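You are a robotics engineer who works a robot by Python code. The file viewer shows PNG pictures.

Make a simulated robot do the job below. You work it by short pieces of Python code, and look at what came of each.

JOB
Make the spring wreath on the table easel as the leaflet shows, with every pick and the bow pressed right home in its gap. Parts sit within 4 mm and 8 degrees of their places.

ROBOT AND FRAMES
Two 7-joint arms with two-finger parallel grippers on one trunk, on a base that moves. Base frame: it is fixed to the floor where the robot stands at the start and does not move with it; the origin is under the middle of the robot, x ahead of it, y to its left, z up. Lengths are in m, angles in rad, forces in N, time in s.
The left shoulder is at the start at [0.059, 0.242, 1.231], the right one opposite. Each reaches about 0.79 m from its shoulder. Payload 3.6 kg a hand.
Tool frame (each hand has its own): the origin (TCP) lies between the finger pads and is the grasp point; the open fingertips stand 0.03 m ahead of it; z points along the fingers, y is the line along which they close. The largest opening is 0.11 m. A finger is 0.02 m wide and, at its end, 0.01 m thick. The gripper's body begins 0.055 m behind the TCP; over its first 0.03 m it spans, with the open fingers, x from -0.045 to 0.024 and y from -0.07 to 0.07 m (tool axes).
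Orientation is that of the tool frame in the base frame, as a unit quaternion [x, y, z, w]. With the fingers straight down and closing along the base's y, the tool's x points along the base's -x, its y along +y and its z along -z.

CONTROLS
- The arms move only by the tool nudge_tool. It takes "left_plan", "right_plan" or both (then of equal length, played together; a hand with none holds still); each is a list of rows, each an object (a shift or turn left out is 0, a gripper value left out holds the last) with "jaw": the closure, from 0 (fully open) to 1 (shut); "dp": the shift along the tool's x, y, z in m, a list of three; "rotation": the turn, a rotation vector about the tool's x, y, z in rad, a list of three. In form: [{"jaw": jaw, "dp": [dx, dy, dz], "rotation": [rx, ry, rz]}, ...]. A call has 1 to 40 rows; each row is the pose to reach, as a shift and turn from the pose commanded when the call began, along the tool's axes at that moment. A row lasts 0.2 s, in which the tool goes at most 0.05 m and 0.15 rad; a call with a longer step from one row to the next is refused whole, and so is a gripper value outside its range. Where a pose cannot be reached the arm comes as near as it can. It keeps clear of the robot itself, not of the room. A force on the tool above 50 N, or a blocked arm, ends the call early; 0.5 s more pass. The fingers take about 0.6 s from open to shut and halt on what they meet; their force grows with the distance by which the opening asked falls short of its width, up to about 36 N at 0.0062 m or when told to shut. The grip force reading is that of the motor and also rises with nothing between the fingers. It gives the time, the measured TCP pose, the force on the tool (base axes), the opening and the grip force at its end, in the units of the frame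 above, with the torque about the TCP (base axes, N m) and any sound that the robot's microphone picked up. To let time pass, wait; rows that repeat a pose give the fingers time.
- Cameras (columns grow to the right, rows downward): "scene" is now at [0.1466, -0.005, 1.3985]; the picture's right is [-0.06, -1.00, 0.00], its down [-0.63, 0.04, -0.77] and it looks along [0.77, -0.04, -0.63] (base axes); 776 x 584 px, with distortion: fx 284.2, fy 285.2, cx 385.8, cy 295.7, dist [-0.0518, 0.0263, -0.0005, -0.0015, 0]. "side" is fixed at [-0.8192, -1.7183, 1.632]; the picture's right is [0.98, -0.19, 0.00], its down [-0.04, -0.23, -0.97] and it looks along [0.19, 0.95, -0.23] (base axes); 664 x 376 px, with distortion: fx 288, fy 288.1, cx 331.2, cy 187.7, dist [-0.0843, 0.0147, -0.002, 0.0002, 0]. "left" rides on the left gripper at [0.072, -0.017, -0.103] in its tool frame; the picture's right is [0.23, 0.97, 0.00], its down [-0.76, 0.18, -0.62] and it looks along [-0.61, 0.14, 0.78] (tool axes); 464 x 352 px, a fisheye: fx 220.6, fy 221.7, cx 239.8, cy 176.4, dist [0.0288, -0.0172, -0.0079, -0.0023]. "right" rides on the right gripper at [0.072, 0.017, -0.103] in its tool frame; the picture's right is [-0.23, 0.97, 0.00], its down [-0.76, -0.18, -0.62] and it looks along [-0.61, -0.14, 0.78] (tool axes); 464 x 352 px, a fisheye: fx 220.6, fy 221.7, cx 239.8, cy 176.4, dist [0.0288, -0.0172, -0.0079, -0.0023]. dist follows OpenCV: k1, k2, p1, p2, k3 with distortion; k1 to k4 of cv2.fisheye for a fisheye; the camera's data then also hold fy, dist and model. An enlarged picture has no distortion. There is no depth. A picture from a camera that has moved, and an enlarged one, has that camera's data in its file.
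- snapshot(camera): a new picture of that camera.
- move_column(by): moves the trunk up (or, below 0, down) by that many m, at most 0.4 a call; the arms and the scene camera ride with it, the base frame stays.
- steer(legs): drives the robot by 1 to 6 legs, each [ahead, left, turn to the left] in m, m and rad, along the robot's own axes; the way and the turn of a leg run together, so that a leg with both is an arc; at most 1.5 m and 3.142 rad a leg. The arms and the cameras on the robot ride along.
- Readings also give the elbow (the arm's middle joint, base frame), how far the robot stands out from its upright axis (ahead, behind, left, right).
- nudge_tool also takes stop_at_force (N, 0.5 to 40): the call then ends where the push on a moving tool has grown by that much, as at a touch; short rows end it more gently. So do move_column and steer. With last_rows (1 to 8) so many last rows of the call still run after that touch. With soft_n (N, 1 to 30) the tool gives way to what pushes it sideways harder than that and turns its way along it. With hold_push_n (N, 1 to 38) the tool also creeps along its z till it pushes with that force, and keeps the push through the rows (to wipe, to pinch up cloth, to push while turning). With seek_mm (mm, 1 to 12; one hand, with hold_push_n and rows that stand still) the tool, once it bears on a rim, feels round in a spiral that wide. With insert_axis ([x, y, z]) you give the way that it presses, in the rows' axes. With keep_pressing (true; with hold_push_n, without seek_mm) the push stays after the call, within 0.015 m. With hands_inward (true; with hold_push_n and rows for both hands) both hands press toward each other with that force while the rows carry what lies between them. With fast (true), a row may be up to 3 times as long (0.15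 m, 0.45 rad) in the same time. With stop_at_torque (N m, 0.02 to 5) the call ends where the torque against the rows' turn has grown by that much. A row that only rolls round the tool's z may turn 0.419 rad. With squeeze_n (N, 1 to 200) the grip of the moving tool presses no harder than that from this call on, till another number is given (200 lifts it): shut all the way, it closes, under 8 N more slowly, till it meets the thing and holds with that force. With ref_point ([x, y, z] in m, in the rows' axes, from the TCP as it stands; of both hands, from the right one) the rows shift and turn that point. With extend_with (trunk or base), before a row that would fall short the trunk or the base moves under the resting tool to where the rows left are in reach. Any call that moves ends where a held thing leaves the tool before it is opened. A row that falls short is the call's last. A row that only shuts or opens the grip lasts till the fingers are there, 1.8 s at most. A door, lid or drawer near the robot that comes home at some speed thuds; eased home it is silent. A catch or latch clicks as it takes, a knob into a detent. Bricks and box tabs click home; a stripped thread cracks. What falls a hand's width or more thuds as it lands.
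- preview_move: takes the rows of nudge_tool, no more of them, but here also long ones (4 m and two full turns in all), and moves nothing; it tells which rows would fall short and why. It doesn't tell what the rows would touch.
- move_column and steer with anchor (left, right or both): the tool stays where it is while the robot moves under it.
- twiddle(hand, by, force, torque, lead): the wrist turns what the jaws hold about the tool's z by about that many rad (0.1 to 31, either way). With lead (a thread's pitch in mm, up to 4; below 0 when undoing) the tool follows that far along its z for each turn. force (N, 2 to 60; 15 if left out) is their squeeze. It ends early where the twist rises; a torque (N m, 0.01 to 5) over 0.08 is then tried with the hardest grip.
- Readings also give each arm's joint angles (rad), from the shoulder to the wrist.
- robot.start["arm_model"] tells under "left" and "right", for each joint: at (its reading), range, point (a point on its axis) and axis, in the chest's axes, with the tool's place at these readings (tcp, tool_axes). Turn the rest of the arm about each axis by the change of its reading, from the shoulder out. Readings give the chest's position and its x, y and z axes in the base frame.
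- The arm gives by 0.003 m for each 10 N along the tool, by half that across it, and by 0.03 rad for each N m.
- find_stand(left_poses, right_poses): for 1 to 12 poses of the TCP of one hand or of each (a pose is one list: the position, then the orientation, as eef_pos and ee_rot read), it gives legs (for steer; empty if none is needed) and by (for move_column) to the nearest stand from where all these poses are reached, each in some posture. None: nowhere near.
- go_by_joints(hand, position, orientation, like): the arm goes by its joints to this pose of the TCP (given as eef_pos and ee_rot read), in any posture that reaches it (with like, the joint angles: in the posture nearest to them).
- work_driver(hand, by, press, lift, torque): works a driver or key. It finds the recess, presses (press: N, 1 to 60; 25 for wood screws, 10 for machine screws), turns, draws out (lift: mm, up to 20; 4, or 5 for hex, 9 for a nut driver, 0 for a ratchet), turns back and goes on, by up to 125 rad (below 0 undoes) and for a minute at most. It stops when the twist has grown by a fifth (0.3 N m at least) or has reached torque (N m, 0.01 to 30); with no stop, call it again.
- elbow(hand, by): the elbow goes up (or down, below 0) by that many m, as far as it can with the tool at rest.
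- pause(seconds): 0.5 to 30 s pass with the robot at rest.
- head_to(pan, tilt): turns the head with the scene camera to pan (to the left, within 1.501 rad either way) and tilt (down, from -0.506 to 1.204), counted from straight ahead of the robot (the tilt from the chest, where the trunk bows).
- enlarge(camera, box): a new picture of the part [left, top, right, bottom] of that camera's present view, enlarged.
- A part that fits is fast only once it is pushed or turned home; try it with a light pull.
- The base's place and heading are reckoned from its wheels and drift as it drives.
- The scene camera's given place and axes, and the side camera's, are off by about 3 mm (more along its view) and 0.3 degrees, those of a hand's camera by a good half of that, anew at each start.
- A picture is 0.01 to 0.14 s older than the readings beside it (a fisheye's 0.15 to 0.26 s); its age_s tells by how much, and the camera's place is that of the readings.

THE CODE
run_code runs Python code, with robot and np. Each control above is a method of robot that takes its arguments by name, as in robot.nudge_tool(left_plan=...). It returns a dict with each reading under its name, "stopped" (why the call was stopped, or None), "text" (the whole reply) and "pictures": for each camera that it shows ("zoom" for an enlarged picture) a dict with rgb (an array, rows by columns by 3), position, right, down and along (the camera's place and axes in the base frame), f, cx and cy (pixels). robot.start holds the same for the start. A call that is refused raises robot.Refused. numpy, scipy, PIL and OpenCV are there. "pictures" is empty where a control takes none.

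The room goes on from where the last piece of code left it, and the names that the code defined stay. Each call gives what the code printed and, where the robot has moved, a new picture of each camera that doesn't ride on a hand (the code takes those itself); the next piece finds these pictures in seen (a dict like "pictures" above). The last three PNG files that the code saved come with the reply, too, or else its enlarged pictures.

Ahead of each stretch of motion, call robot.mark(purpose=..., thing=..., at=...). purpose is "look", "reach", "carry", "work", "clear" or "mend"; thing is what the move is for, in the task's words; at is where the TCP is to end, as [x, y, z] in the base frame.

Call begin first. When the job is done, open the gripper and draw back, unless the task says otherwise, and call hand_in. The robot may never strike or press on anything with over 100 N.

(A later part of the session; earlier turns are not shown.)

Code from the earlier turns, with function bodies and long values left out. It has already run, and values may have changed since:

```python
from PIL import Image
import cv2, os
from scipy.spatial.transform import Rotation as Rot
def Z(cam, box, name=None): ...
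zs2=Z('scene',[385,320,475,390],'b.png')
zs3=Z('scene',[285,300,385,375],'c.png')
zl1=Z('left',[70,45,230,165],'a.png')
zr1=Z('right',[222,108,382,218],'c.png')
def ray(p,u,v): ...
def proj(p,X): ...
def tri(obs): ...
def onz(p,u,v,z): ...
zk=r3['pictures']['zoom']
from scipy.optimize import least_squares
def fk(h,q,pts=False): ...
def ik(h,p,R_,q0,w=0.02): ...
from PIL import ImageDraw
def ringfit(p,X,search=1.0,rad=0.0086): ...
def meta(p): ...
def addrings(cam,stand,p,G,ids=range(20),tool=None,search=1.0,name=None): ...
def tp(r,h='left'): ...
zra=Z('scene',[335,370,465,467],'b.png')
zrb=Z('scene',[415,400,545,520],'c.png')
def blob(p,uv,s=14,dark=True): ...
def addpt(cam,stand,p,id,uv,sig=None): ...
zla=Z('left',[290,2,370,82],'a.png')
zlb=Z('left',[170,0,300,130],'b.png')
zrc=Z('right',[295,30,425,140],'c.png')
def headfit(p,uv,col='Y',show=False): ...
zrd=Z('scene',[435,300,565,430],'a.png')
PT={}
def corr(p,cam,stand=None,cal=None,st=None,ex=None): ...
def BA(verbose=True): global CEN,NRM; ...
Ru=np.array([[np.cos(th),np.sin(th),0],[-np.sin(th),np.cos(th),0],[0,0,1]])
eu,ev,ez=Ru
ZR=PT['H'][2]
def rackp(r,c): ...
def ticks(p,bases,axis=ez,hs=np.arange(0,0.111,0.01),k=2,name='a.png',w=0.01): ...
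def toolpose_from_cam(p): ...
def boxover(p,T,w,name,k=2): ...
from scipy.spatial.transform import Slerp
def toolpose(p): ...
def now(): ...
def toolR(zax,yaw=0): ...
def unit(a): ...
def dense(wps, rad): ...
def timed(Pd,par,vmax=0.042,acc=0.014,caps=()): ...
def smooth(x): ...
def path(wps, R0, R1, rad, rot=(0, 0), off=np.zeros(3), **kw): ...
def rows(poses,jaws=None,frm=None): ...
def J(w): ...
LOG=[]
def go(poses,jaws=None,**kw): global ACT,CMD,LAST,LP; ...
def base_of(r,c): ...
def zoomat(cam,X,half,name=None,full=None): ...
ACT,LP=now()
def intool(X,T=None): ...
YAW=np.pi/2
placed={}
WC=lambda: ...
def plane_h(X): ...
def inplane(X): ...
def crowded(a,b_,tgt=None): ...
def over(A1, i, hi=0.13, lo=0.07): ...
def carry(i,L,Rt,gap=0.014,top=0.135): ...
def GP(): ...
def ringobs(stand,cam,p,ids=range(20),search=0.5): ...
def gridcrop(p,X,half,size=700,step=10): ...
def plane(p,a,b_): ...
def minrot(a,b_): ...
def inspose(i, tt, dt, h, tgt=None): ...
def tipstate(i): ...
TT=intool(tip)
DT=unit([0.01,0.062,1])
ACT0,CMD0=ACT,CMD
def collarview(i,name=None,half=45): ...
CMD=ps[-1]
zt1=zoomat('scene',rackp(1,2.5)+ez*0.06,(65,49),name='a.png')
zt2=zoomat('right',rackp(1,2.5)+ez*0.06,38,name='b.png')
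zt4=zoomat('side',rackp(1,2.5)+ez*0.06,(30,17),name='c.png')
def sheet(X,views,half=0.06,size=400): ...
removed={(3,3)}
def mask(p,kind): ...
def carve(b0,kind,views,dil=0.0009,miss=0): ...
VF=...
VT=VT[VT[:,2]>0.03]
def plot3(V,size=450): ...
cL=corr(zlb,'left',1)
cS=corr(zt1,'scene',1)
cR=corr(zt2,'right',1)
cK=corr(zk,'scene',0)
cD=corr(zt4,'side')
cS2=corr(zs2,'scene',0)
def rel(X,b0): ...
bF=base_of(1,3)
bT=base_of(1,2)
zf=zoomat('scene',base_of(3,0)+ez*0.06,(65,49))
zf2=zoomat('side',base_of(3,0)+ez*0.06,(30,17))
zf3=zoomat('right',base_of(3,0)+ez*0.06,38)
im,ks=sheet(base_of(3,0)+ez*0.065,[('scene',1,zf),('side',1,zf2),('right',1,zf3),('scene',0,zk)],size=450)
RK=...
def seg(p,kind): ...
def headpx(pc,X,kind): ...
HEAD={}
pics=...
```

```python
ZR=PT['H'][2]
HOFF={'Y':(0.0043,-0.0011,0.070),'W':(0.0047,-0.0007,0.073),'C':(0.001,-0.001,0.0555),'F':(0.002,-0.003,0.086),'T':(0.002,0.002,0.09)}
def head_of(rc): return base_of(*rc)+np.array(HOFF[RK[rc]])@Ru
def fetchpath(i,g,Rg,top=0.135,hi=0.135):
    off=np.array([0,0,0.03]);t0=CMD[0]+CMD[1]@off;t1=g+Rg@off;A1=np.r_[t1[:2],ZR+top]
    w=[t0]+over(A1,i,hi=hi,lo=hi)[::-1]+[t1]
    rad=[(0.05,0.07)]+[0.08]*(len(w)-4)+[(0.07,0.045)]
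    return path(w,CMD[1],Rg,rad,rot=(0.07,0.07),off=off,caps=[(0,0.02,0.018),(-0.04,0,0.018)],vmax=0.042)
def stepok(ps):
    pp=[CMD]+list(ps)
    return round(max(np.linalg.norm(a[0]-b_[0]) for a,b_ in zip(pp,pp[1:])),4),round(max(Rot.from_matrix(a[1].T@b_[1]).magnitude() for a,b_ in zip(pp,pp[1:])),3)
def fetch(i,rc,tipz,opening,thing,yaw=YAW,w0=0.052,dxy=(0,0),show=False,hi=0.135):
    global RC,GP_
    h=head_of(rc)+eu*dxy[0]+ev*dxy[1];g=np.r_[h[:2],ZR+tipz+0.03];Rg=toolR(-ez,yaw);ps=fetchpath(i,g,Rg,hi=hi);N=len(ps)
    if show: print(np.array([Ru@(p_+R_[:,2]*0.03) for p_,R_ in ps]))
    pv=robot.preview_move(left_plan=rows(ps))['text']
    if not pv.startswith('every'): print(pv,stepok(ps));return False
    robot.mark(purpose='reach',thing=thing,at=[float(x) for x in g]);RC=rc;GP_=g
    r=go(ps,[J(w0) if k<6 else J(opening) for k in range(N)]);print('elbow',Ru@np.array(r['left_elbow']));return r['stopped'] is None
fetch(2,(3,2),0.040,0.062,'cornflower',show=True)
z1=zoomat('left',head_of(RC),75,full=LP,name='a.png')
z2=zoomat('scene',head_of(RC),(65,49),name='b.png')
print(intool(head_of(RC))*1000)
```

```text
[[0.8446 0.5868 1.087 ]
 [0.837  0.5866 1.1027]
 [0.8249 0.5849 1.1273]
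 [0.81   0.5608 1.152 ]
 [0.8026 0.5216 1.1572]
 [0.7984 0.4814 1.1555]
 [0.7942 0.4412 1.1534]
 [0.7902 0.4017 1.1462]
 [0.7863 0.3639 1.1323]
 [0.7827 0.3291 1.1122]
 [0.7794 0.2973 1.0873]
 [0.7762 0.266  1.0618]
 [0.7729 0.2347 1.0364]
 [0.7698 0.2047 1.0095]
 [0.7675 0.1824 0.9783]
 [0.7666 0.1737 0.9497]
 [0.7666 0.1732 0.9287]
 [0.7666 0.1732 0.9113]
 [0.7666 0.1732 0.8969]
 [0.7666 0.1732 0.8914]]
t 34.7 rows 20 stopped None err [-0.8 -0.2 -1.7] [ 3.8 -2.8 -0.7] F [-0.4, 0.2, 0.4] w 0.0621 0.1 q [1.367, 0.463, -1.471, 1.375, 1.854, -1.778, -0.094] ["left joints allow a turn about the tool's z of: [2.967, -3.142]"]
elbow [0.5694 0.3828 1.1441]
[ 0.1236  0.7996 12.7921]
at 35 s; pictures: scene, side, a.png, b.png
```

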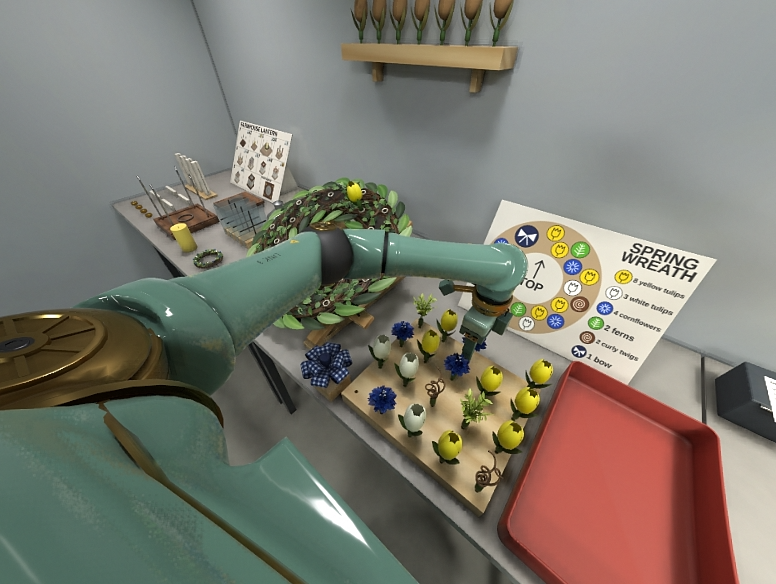

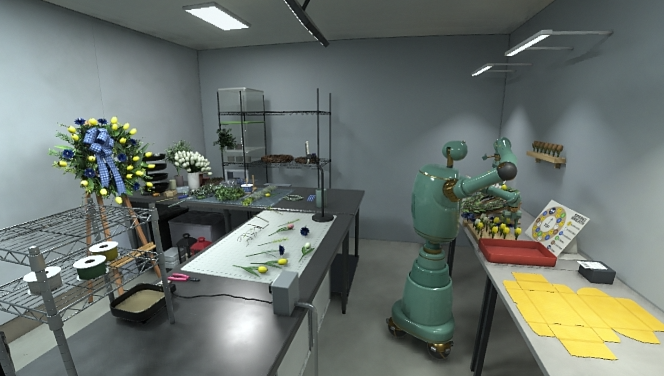

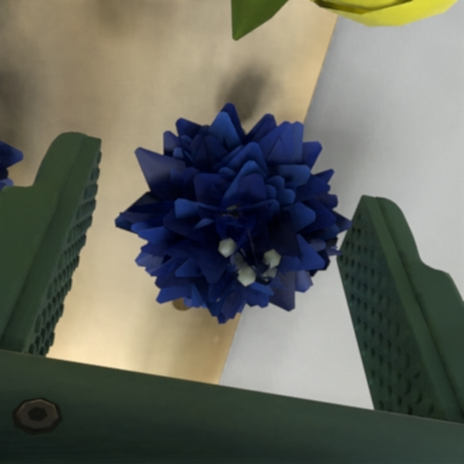

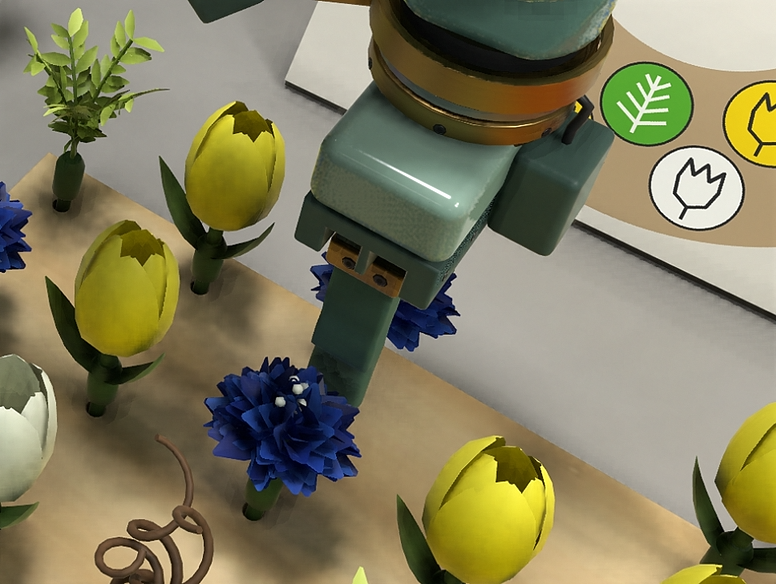

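```python
r=go([CMD,CMD],[1.0,1.0],squeeze_n=20)
z1=zoomat('left',head_of(RC),75,full=LP,name='a.png')
z4=zoomat('side',head_of(RC),(30,17),name='b.png')
```

```text
t 36.2 rows 2 stopped None err [-1.2  0.  -1.6] [ 3.5 -1.4 -1.3] F [-0.6, -0.4, 0.2] w 0.0424 7.4 q [1.367, 0.463, -1.471, 1.375, 1.855, -1.78, -0.094] ["left joints allow a turn about the tool's z of: [2.967, -3.142]"]
at 36 s; pictures: scene, side, a.png, b.png
```

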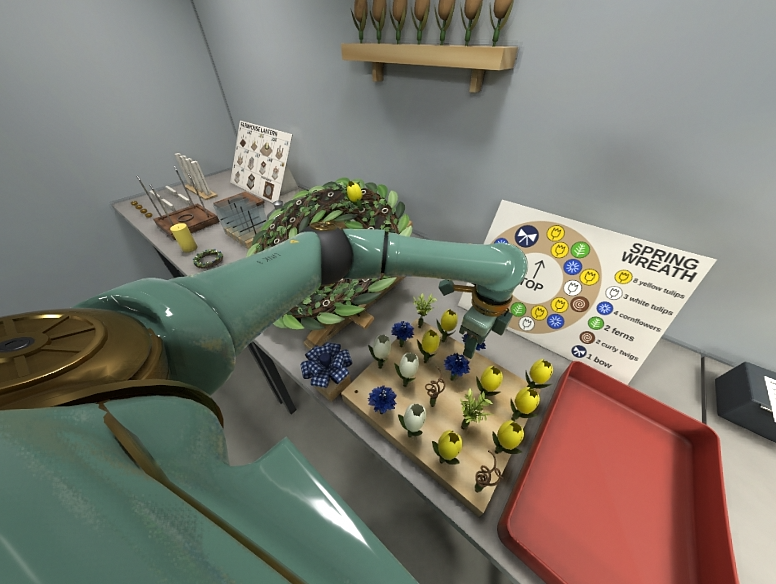

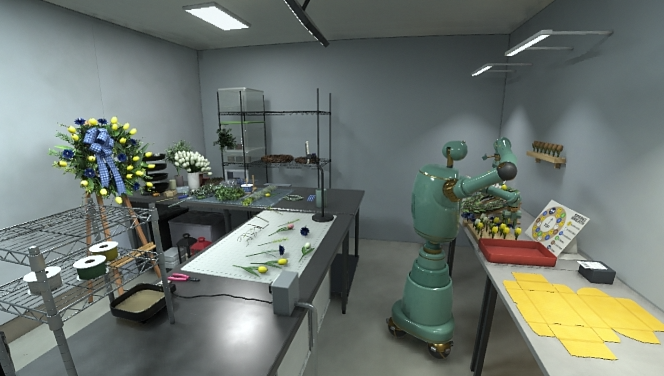

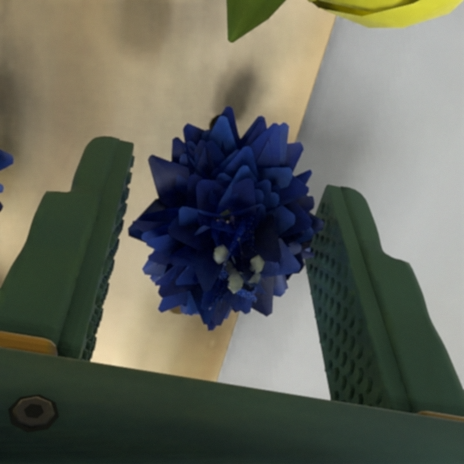

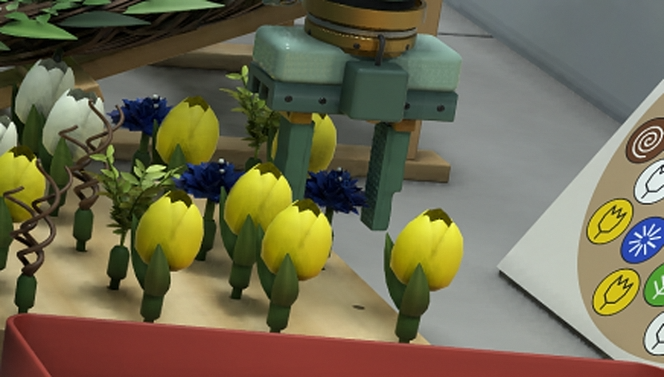

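```python
z2=zoomat('scene',PT[2]+NRM*0.05,(50,38));zc=corr(z2,'scene')
im1,_=gridcrop(zc,PT[2]+NRM*0.05,110,size=600,step=1000)
c_,rr=headfit(z2,proj(zc,PT[2]+NRM*0.063)[0]);X=PT[2]+NRM*0.063;dep=(X-zc['position'])@zc['along'];cosv=dep/np.linalg.norm(X-zc['position'])
print('placed tulip mean radius',rr*dep/zc['f']*np.sqrt(cosv)*1000,np.degrees(np.arccos(-unit(X-zc['position'])@NRM)))
z3=zoomat('scene',head_of((3,1)),(50,38));z3c=corr(z3,'scene');im2,_=gridcrop(z3c,base_of(3,1)+ez*0.057,125,size=600,step=1000)
X=head_of((3,1));c_,rr=headfit(z3,proj(z3c,X)[0]);dep=(X-z3c['position'])@z3c['along'];cosv=dep/np.linalg.norm(X-z3c['position'])
print('rack tulip mean radius',rr*dep/z3c['f']*np.sqrt(cosv)*1000,np.degrees(np.arccos(-unit(X-z3c['position'])@ez)))
z4=zoomat('side',PT[2]+NRM*0.05,(30,17));im3,_=gridcrop(corr(z4,'side'),PT[2]+NRM*0.05,90,size=600,step=1000)
Image.fromarray(np.hstack([np.array(im1),np.array(im2),np.array(im3)])).save('a.png')
```

```text
placed tulip mean radius 21.407323930400956 51.90238443078345
rack tulip mean radius 20.786136660671925 43.22250441264637
at 36 s; pictures: a.png
```

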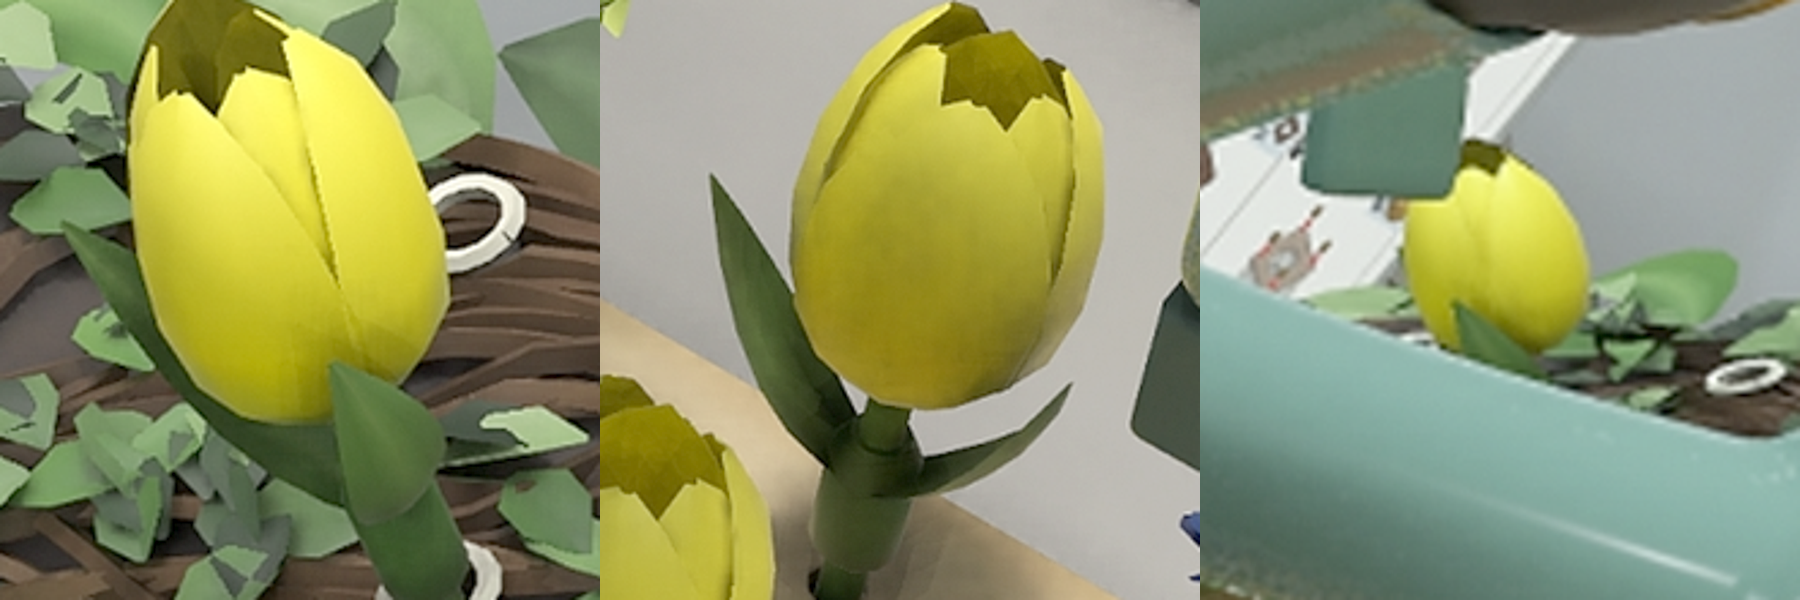

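```python
r=go([CMD,CMD,CMD],[1.0,1.0,1.0],squeeze_n=15)
z1=zoomat('left',head_of(RC),75,full=LP,name='a.png')
z4=zoomat('side',head_of(RC),(30,17),name='b.png')
```

```text
t 37.3 rows 3 stopped None err [-1.3 -1.5  0.1] [ 4.9  1.7 -0.9] F [0.7, -0.6, 0.4] w 0.0327 10.3 q [1.368, 0.463, -1.471, 1.375, 1.859, -1.782, -0.093] ["left joints allow a turn about the tool's z of: [2.967, -3.142]"]
at 37 s; pictures: scene, side, a.png, b.png
```

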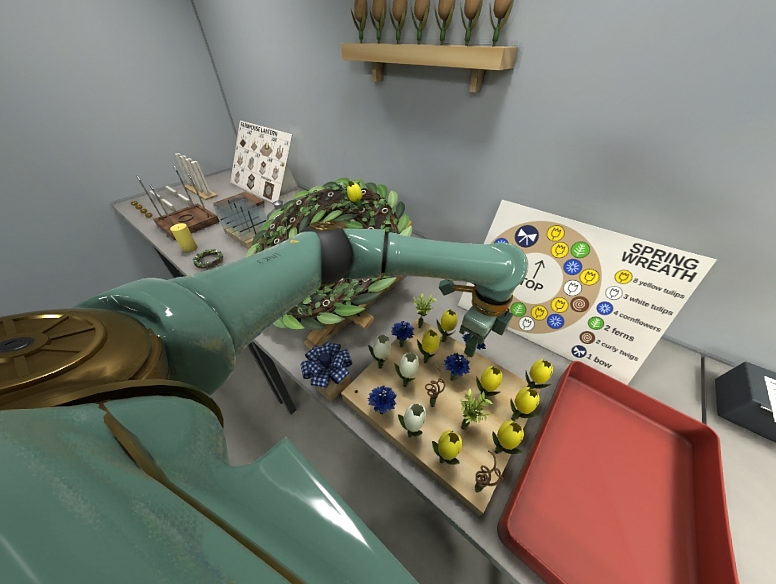

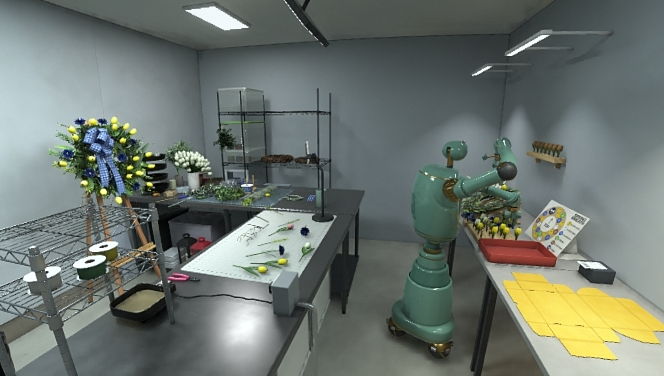

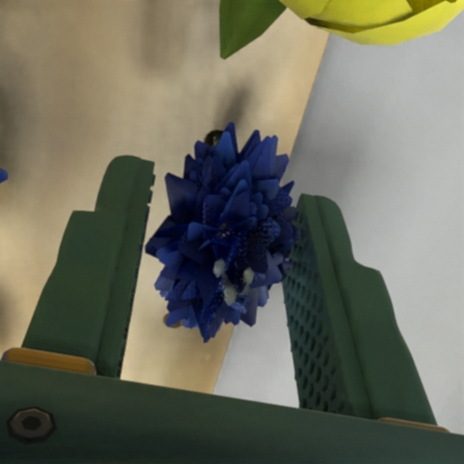

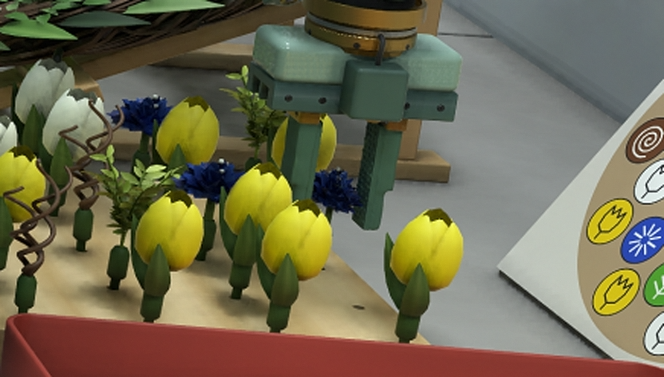

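```python
def tocarry(i,thing,Rt=None,gap=0.014,sq=None,**kw):
    global L_
    L_=ACT[0][2]-(ZR-0.030);Rt=toolR(-NRM,YAW) if Rt is None else Rt;ps=carry(i,L_,Rt,gap=gap,**kw)
    pv=robot.preview_move(left_plan=rows(ps))['text']
    if not pv.startswith('every'): print(pv,stepok(ps));return False
    robot.mark(purpose='carry',thing=thing,at=[float(x) for x in PT[i]+NRM*(L_-0.034)])
    r=go(ps,**({'squeeze_n':sq} if sq else {}));removed.add(RC);print('elbow',Ru@np.array(r['left_elbow']));return r['stopped'] is None
def lookat(i,third=None):
    global ZL,ZS,ZD
    X=ACT[0]+ACT[1][:,2]*L_
    ZL=corr(zoomat('left',X,38,full=LP),'left');ZS=corr(zoomat('scene',X+NRM*0.03,(65,49)),'scene');ZD=corr(zoomat('side',X+NRM*0.03,(35,20)),'side')
    a,_=gridcrop(ZL,X+NRM*0.008,80,size=600);b_,_=gridcrop(ZS,X+NRM*0.022,70,size=600);c_,_=gridcrop(ZD,X+NRM*0.022,60,size=600)
    Image.fromarray(np.hstack([np.array(a),np.array(b_),np.array(c_)])).save('a.png')
    print('expected tip',proj(ZL,X),proj(ZS,X),proj(ZD,X),'ring',proj(ZL,PT[i]),proj(ZS,PT[i]),proj(ZD,PT[i]))
if tocarry(4,'cornflower',sq=11):
    lookat(4);Image.fromarray(ZS['rgb']).save('b.png')
```

```text
t 41.9 rows 21 stopped None err [0.1 1.2 0.5] [ 2.5  3.7 -0.9] F [-0.4, 0.2, 0.1] w 0.0307 9.0 q [1.534, 1.229, -1.166, 1.471, 1.923, -1.714, -0.82] ["left joints allow a turn about the tool's z of: [2.094, -3.84]"]
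elbow [0.4235 0.5553 1.2252]
expected tip [[231.8354 250.4444]] [[415.3424 346.3167]] [[343.6807 224.9857]] ring [[230.5472 229.1483]] [[428.1187 369.3477]] [[349.4486 239.7666]]
at 42 s; pictures: scene, side, a.png, b.png
```

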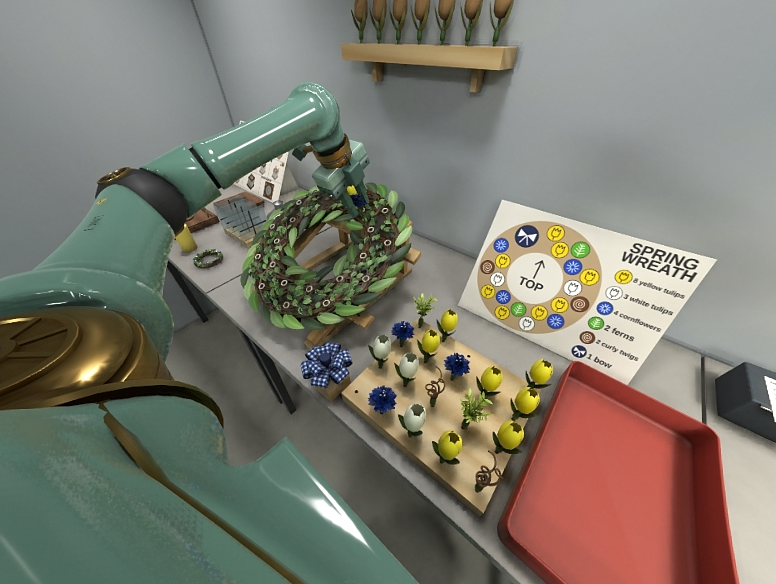

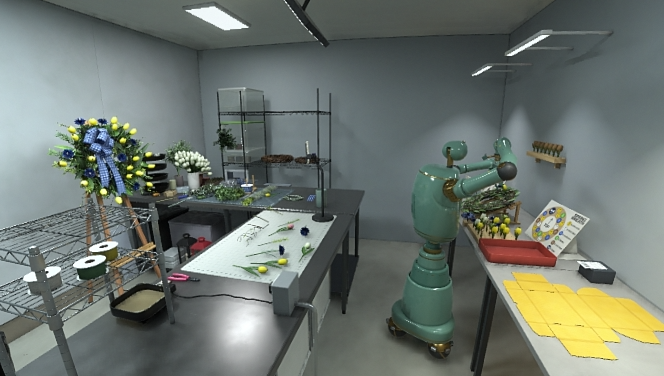

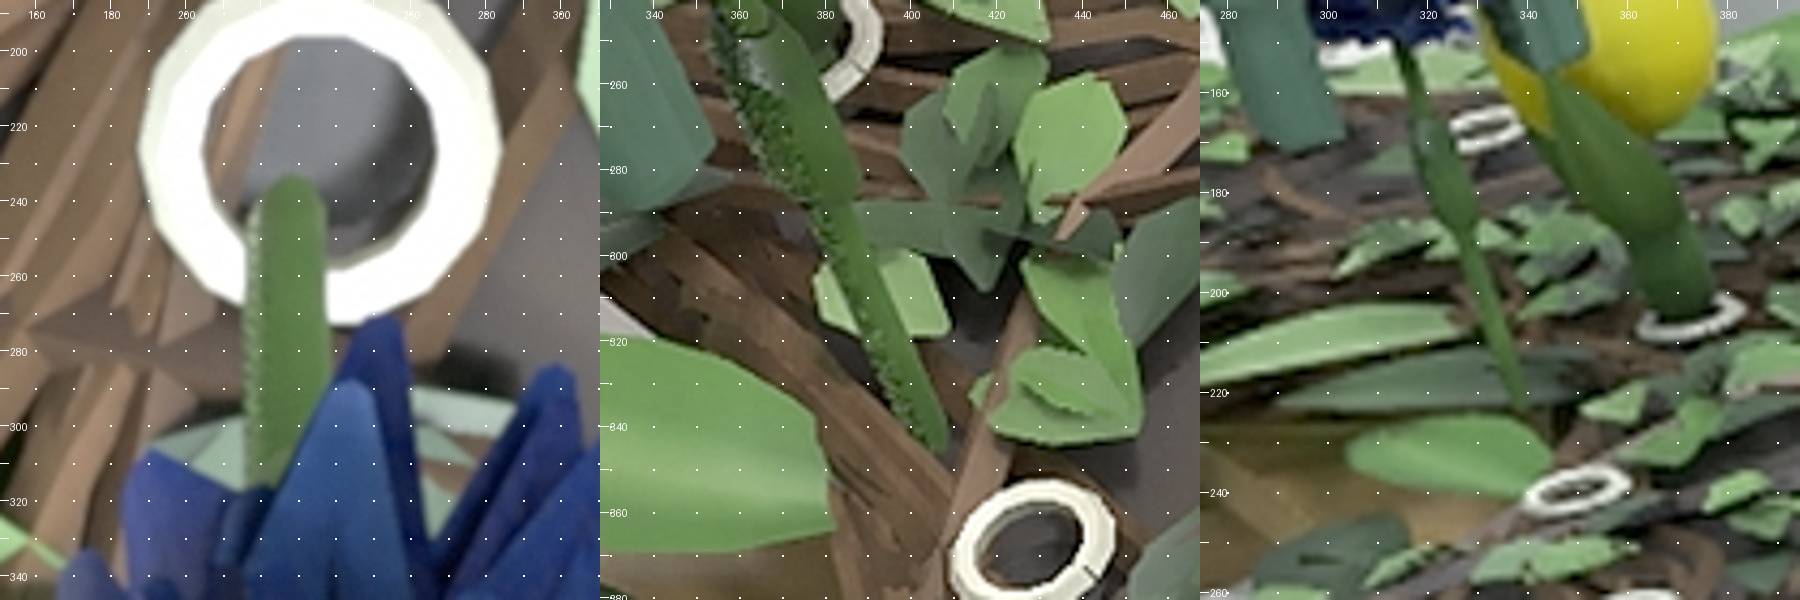

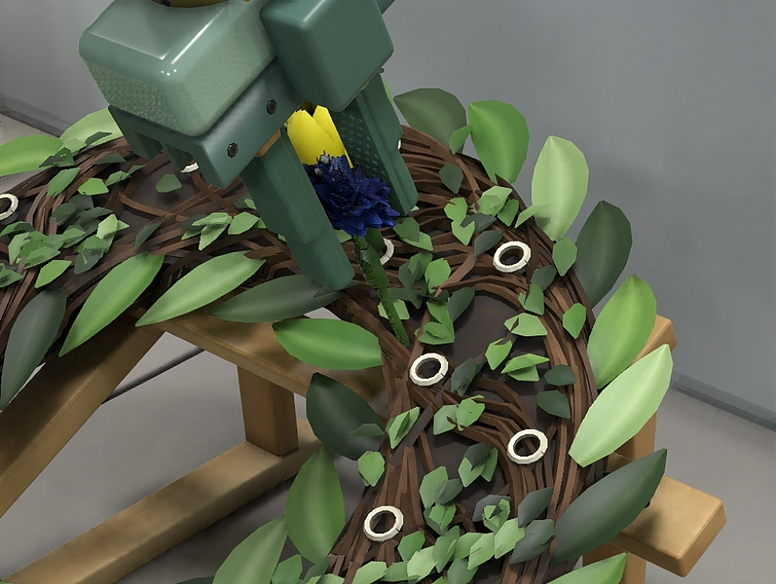

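```python
def measure(i,lt=None,st=None,dt=None,lr=None,la=None,sa=None,da=None,squash=1.0):
    # lt, st, dt: tip in the left, scene and side pictures; lr: ring in the left; la, sa, da: a point higher on the stem
    global TT,DT,TG,ACT0,CMD0
    ob=[];cl=ZL
    if lr is not None:
        sh=np.array(lr)-proj(ZL,PT[i])[0];cl=dict(ZL);cl['cx']=ZL['cx']+sh[0];cl['cy']=ZL['cy']+sh[1];print('ring shift px',sh)
    cams=[(cl,lt,la),(ZS,st,sa),(ZD,dt,da)]
    def res(x):
        X=ACT[0]+ACT[1]@(x[:3]*1e-3);d=ACT[1]@unit([x[3],x[4],1]);e=[(x[2]-L_*1000)/2.5,x[3]/0.1,x[4]/0.1]
        for c_,t,a in cams:
            if t is not None: e+=list((proj(c_,X)[0]-t)/(2.0 if c_ is cl else 1.0))
            if a is not None:
                q_=proj(c_,np.array([X,X-d*0.05]));nn=unit([q_[1,1]-q_[0,1],q_[0,0]-q_[1,0]]);e.append((np.array(a)-q_[0])@nn/(1.5 if c_ is cl else 0.8))
        return e
    s=least_squares(res,[0,0,L_*1000,0,0]);x=s.x;print('tip',np.round(x[:3],1),'lean',np.round(x[3:],3),'L',round(L_*1000,1),'res',np.round(s.fun,1))
    TT=x[:3]*1e-3*[1,squash,1];DT=unit([x[3],x[4]*squash,1]);ACT0,CMD0=ACT,CMD;print('tip to ring',tipstate(i))
def insert(i,thing,depth=0.044,stop=16):
    global CMD
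    h0=-tipstate(i)[2]/1000;pa=inspose(i,TT,DT,min(0.006,h0-0.003))
    n_=max(2,int(np.ceil(Rot.from_matrix(CMD[1].T@pa[1]).magnitude()/0.05)));sl=Slerp([0,1],Rot.from_matrix([CMD[1],pa[1]]))
    t0=CMD[0]+CMD[1]@TT;t1=pa[0]+pa[1]@TT;ps=[]
    for t in np.arange(1,n_+1)/n_:
        R_=sl(t).as_matrix();ps.append((t0+(t1-t0)*t-R_@TT,R_))
    hs=np.linspace(0.002,-depth,int(np.ceil((depth+0.002)/0.005))+1);ps+=[inspose(i,TT,DT,h) for h in hs]
    robot.mark(purpose='work',thing=thing,at=[float(x) for x in inspose(i,TT,DT,-0.034)[0]])
    r=go(ps,stop_at_force=stop);F=np.array(r['left_ft_force'])@NRM;print('state',tipstate(i),'push',round(F,1))
    if r['stopped']: CMD=inspose(i,TT,DT,-tipstate(i)[2]/1000)
    return r
measure(4,lt=(228.5,242),st=(406,344),dt=(338.7,223.5),lr=(235.5,226.5),la=(227,290),sa=(372,265),da=(316,155),squash=1.25)
r=insert(4,'cornflower',depth=0.042,stop=15)
collarview(4,'a.png');z1=zoomat('left',PT[4]+NRM*0.04,60,full=LP,name='b.png')
```

```text
ring shift px [ 4.9528 -2.6483]
tip [ 1.9 -2.1 97.3] lean [ 0.019 -0.001] L 100.1 res [-1.2  0.2 -0.  -0.6 -0.7  0.3  1.  -0.1 -0.2  0.8 -1.1  0.5]
tip to ring [  3.2  -2.7 -17.3]
t 44.9 rows 12 stopped None err [-2.3  0.5  5.9] [ 4.4 -7.3 -0.8] F [-2.4, 1.2, 7.6] w 0.0299 8.7 q [1.429, 1.166, -1.166, 1.377, 1.831, -1.545, -0.927] ["left joints allow a turn about the tool's z of: [2.094, -4.014]", 'heard: snap']
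state [-0.4  1.  36.1] push 8.0
at 45 s; pictures: scene, side, a.png, b.png
```

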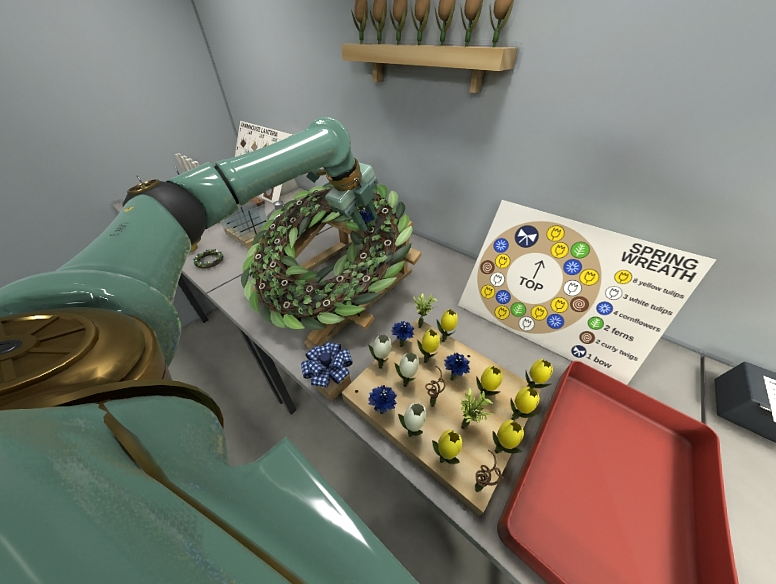

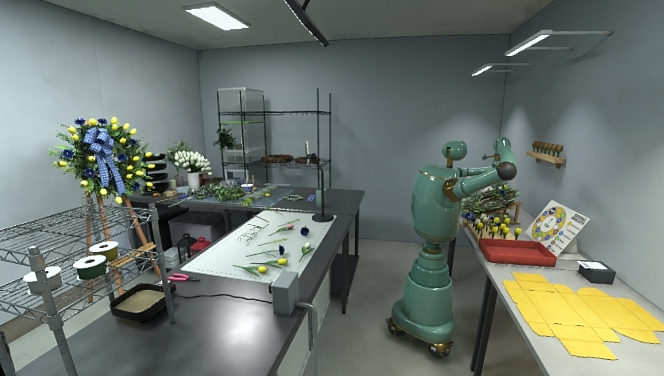

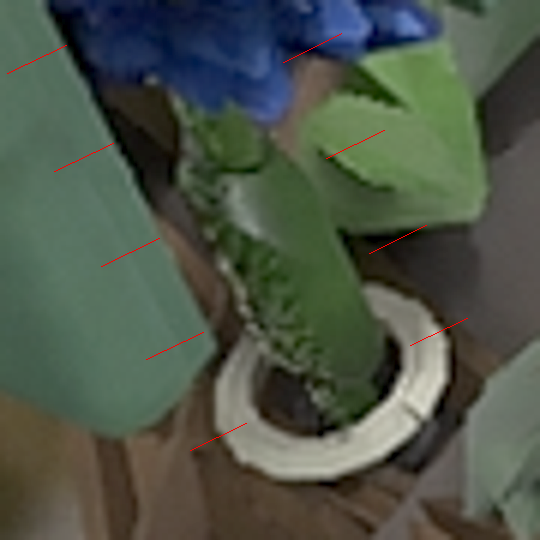

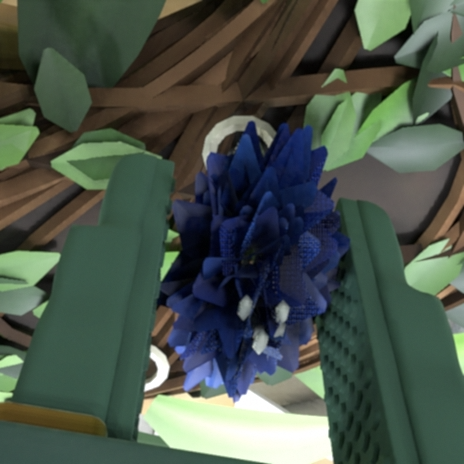

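```python
v1=collarview(4)
ps=[inspose(4,TT,DT,-h) for h in(0.045,0.048,0.050)]
r=go(ps);print(tipstate(4),np.array(r['left_ft_force'])@NRM)
v2=collarview(4);Image.fromarray(np.hstack([np.array(v1),np.array(v2)])).save('a.png')
z1=zoomat('side',PT[4]+NRM*0.04,(30,17),name='b.png')
```

```text
t 46.0 rows 3 stopped None err [-3.9 -1.5  5.9] [ 6.  -6.4  1.9] F [-2.4, 1.3, 7.4] w 0.031 12.6 q [1.421, 1.159, -1.192, 1.363, 1.815, -1.504, -0.942] ["left joints allow a turn about the tool's z of: [2.094, -4.014]", 'heard: pop']
[-2.3 -0.4 43.5] 7.867241721003065
at 46 s; pictures: scene, side, a.png, b.png
```

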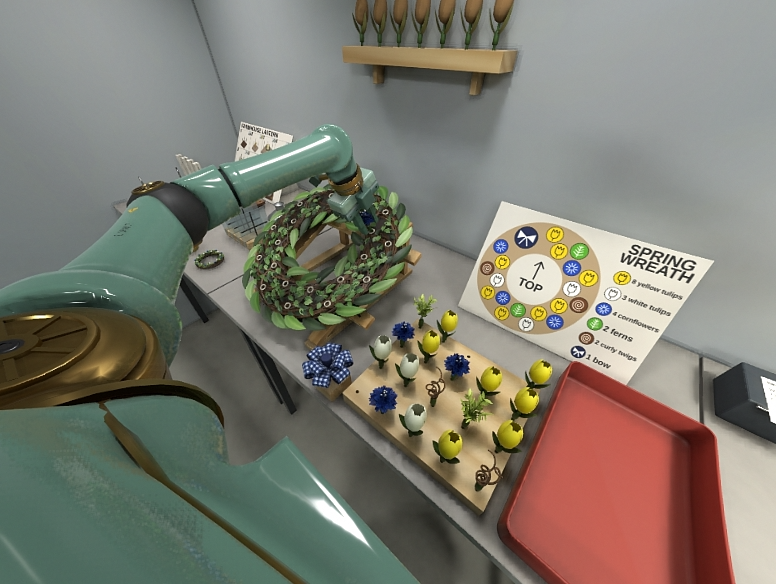

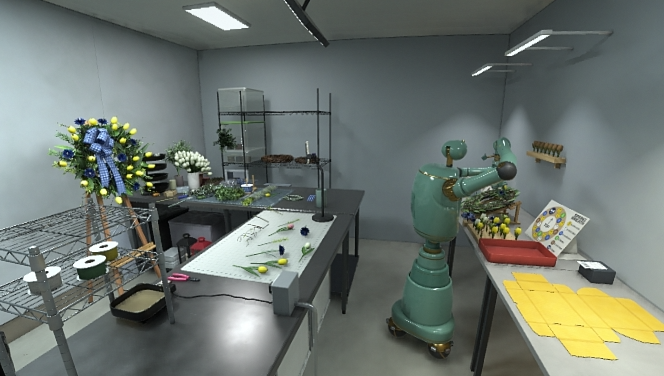

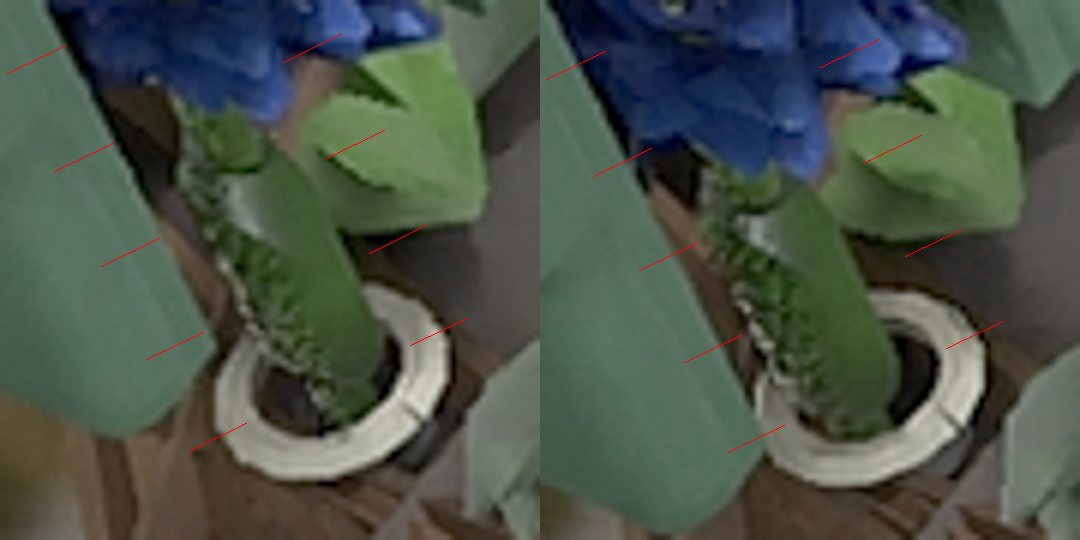

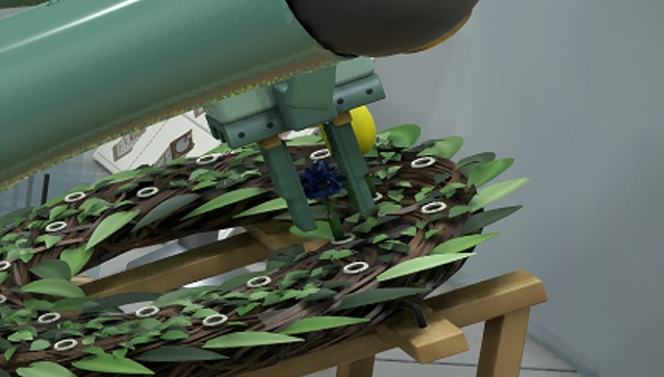

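```python
z1=zoomat('left',PT[4]+NRM*0.04,60,full=LP,name='a.png')
z2=zoomat('scene',PT[4]+NRM*0.04,(50,38));ticks(corr(z2,'scene'),[PT[4]],axis=NRM,hs=np.arange(0,0.071,0.01),name='b.png',k=2)
z3=zoomat('side',PT[4]+NRM*0.04,(28,16));ticks(corr(z3,'side'),[PT[4]],axis=NRM,hs=np.arange(0,0.071,0.01),name='c.png',k=2)
print(LAST['left_torque'],LOG[-2][2][0],LOG[-1][2][0])
```

```text
[0.11, -0.02, 0.07] [0.9432 0.1488 1.0749] [0.9445 0.1487 1.0678]
at 46 s; pictures: a.png, b.png, c.png
```

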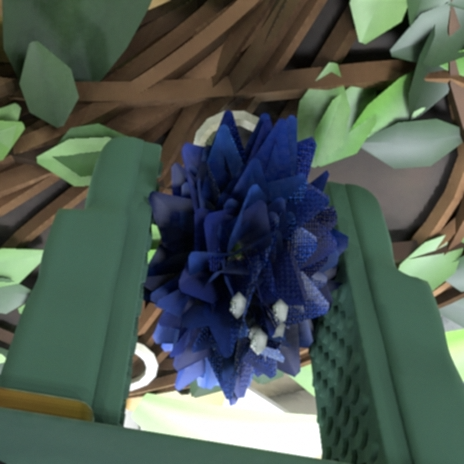

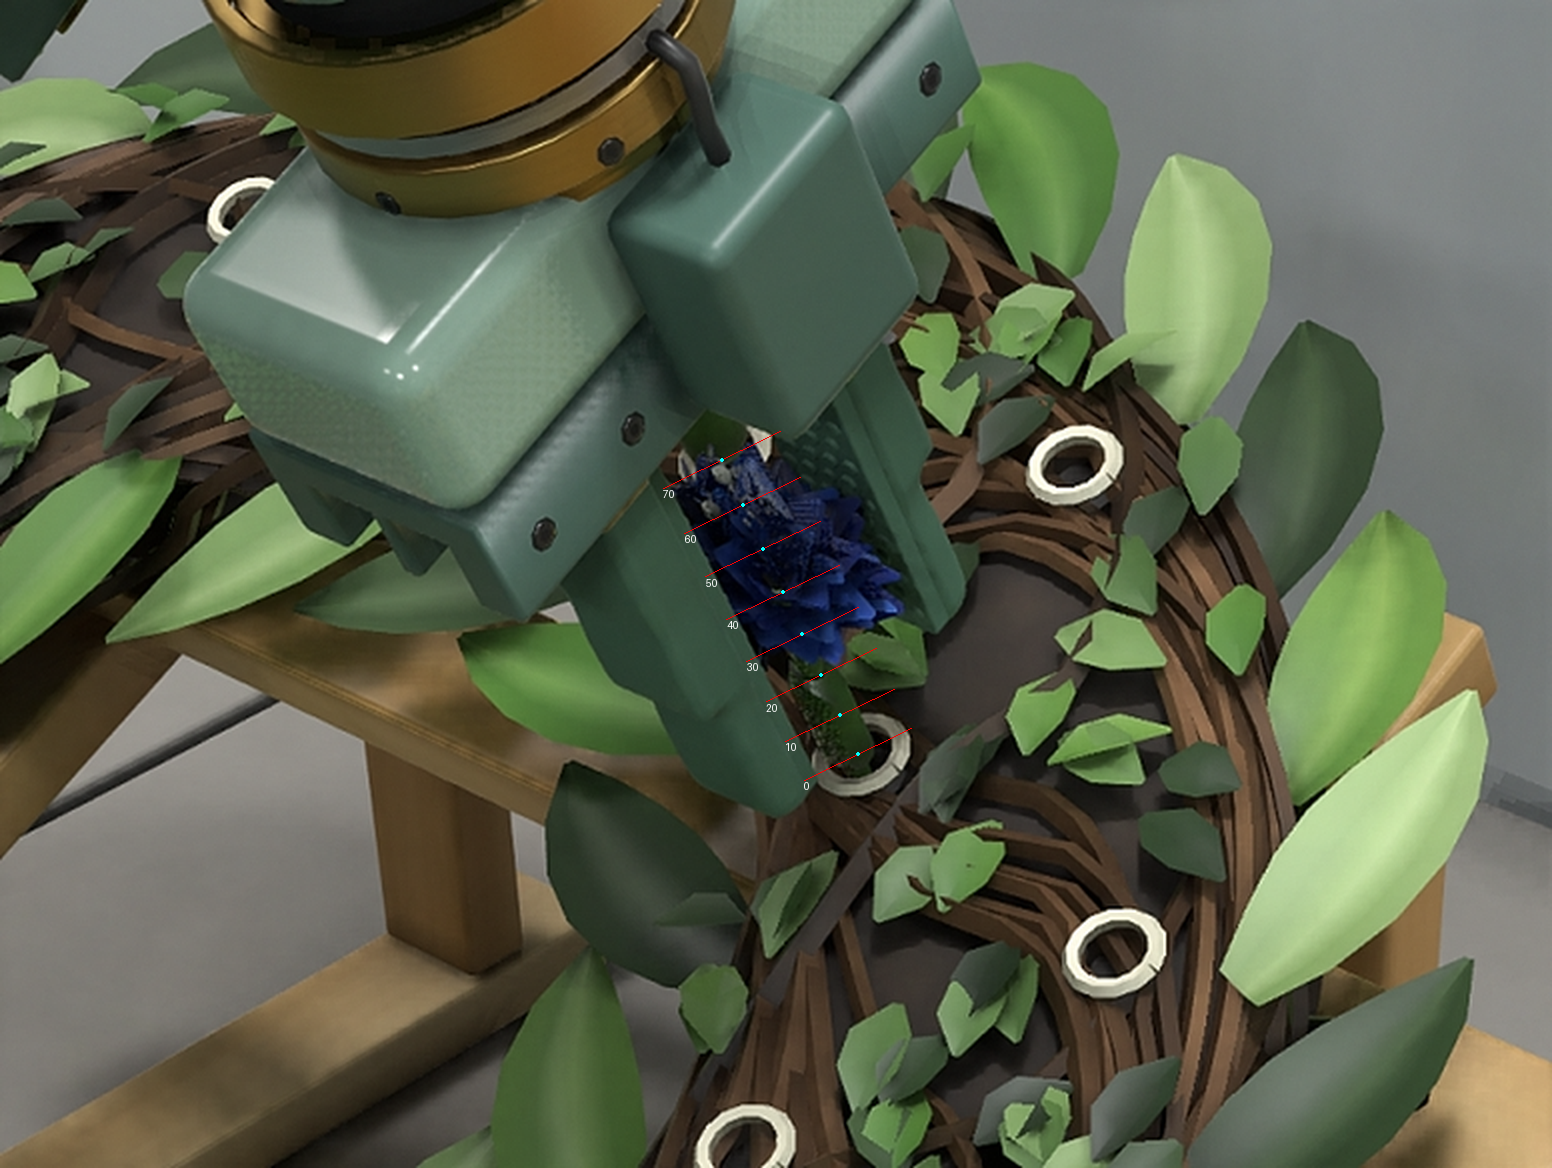

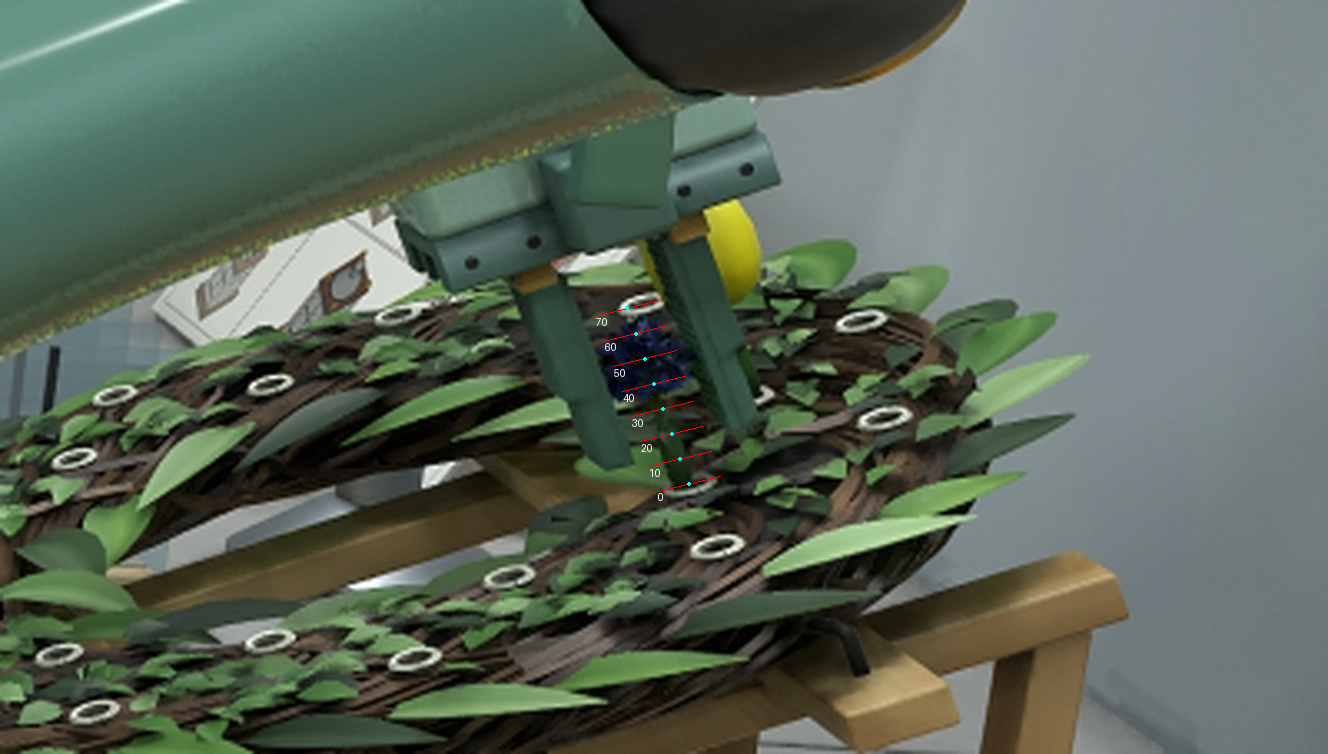

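```python
v1=collarview(4)
ps=[inspose(4,TT,DT,-h) for h in(0.045,0.040,0.0375,0.0375,0.0375)]
r=go(ps);print(tipstate(4),np.array(r['left_ft_force'])@NRM)
v2=collarview(4);Image.fromarray(np.hstack([np.array(v1),np.array(v2)])).save('a.png')
z1=zoomat('left',PT[4]+NRM*0.04,60,full=LP,name='b.png')
```

```text
t 47.0 rows 5 stopped None err [-1.5  1.3  0.3] [ 4.6 -3.2  0.6] F [0.1, 0.8, 0.4] w 0.0301 10.7 q [1.431, 1.171, -1.185, 1.384, 1.831, -1.529, -0.929] ["left joints allow a turn about the tool's z of: [2.094, -3.84]"]
[ 0.4 -0.8 37.1] 0.46014727229167074
at 47 s; pictures: scene, side, a.png, b.png
```

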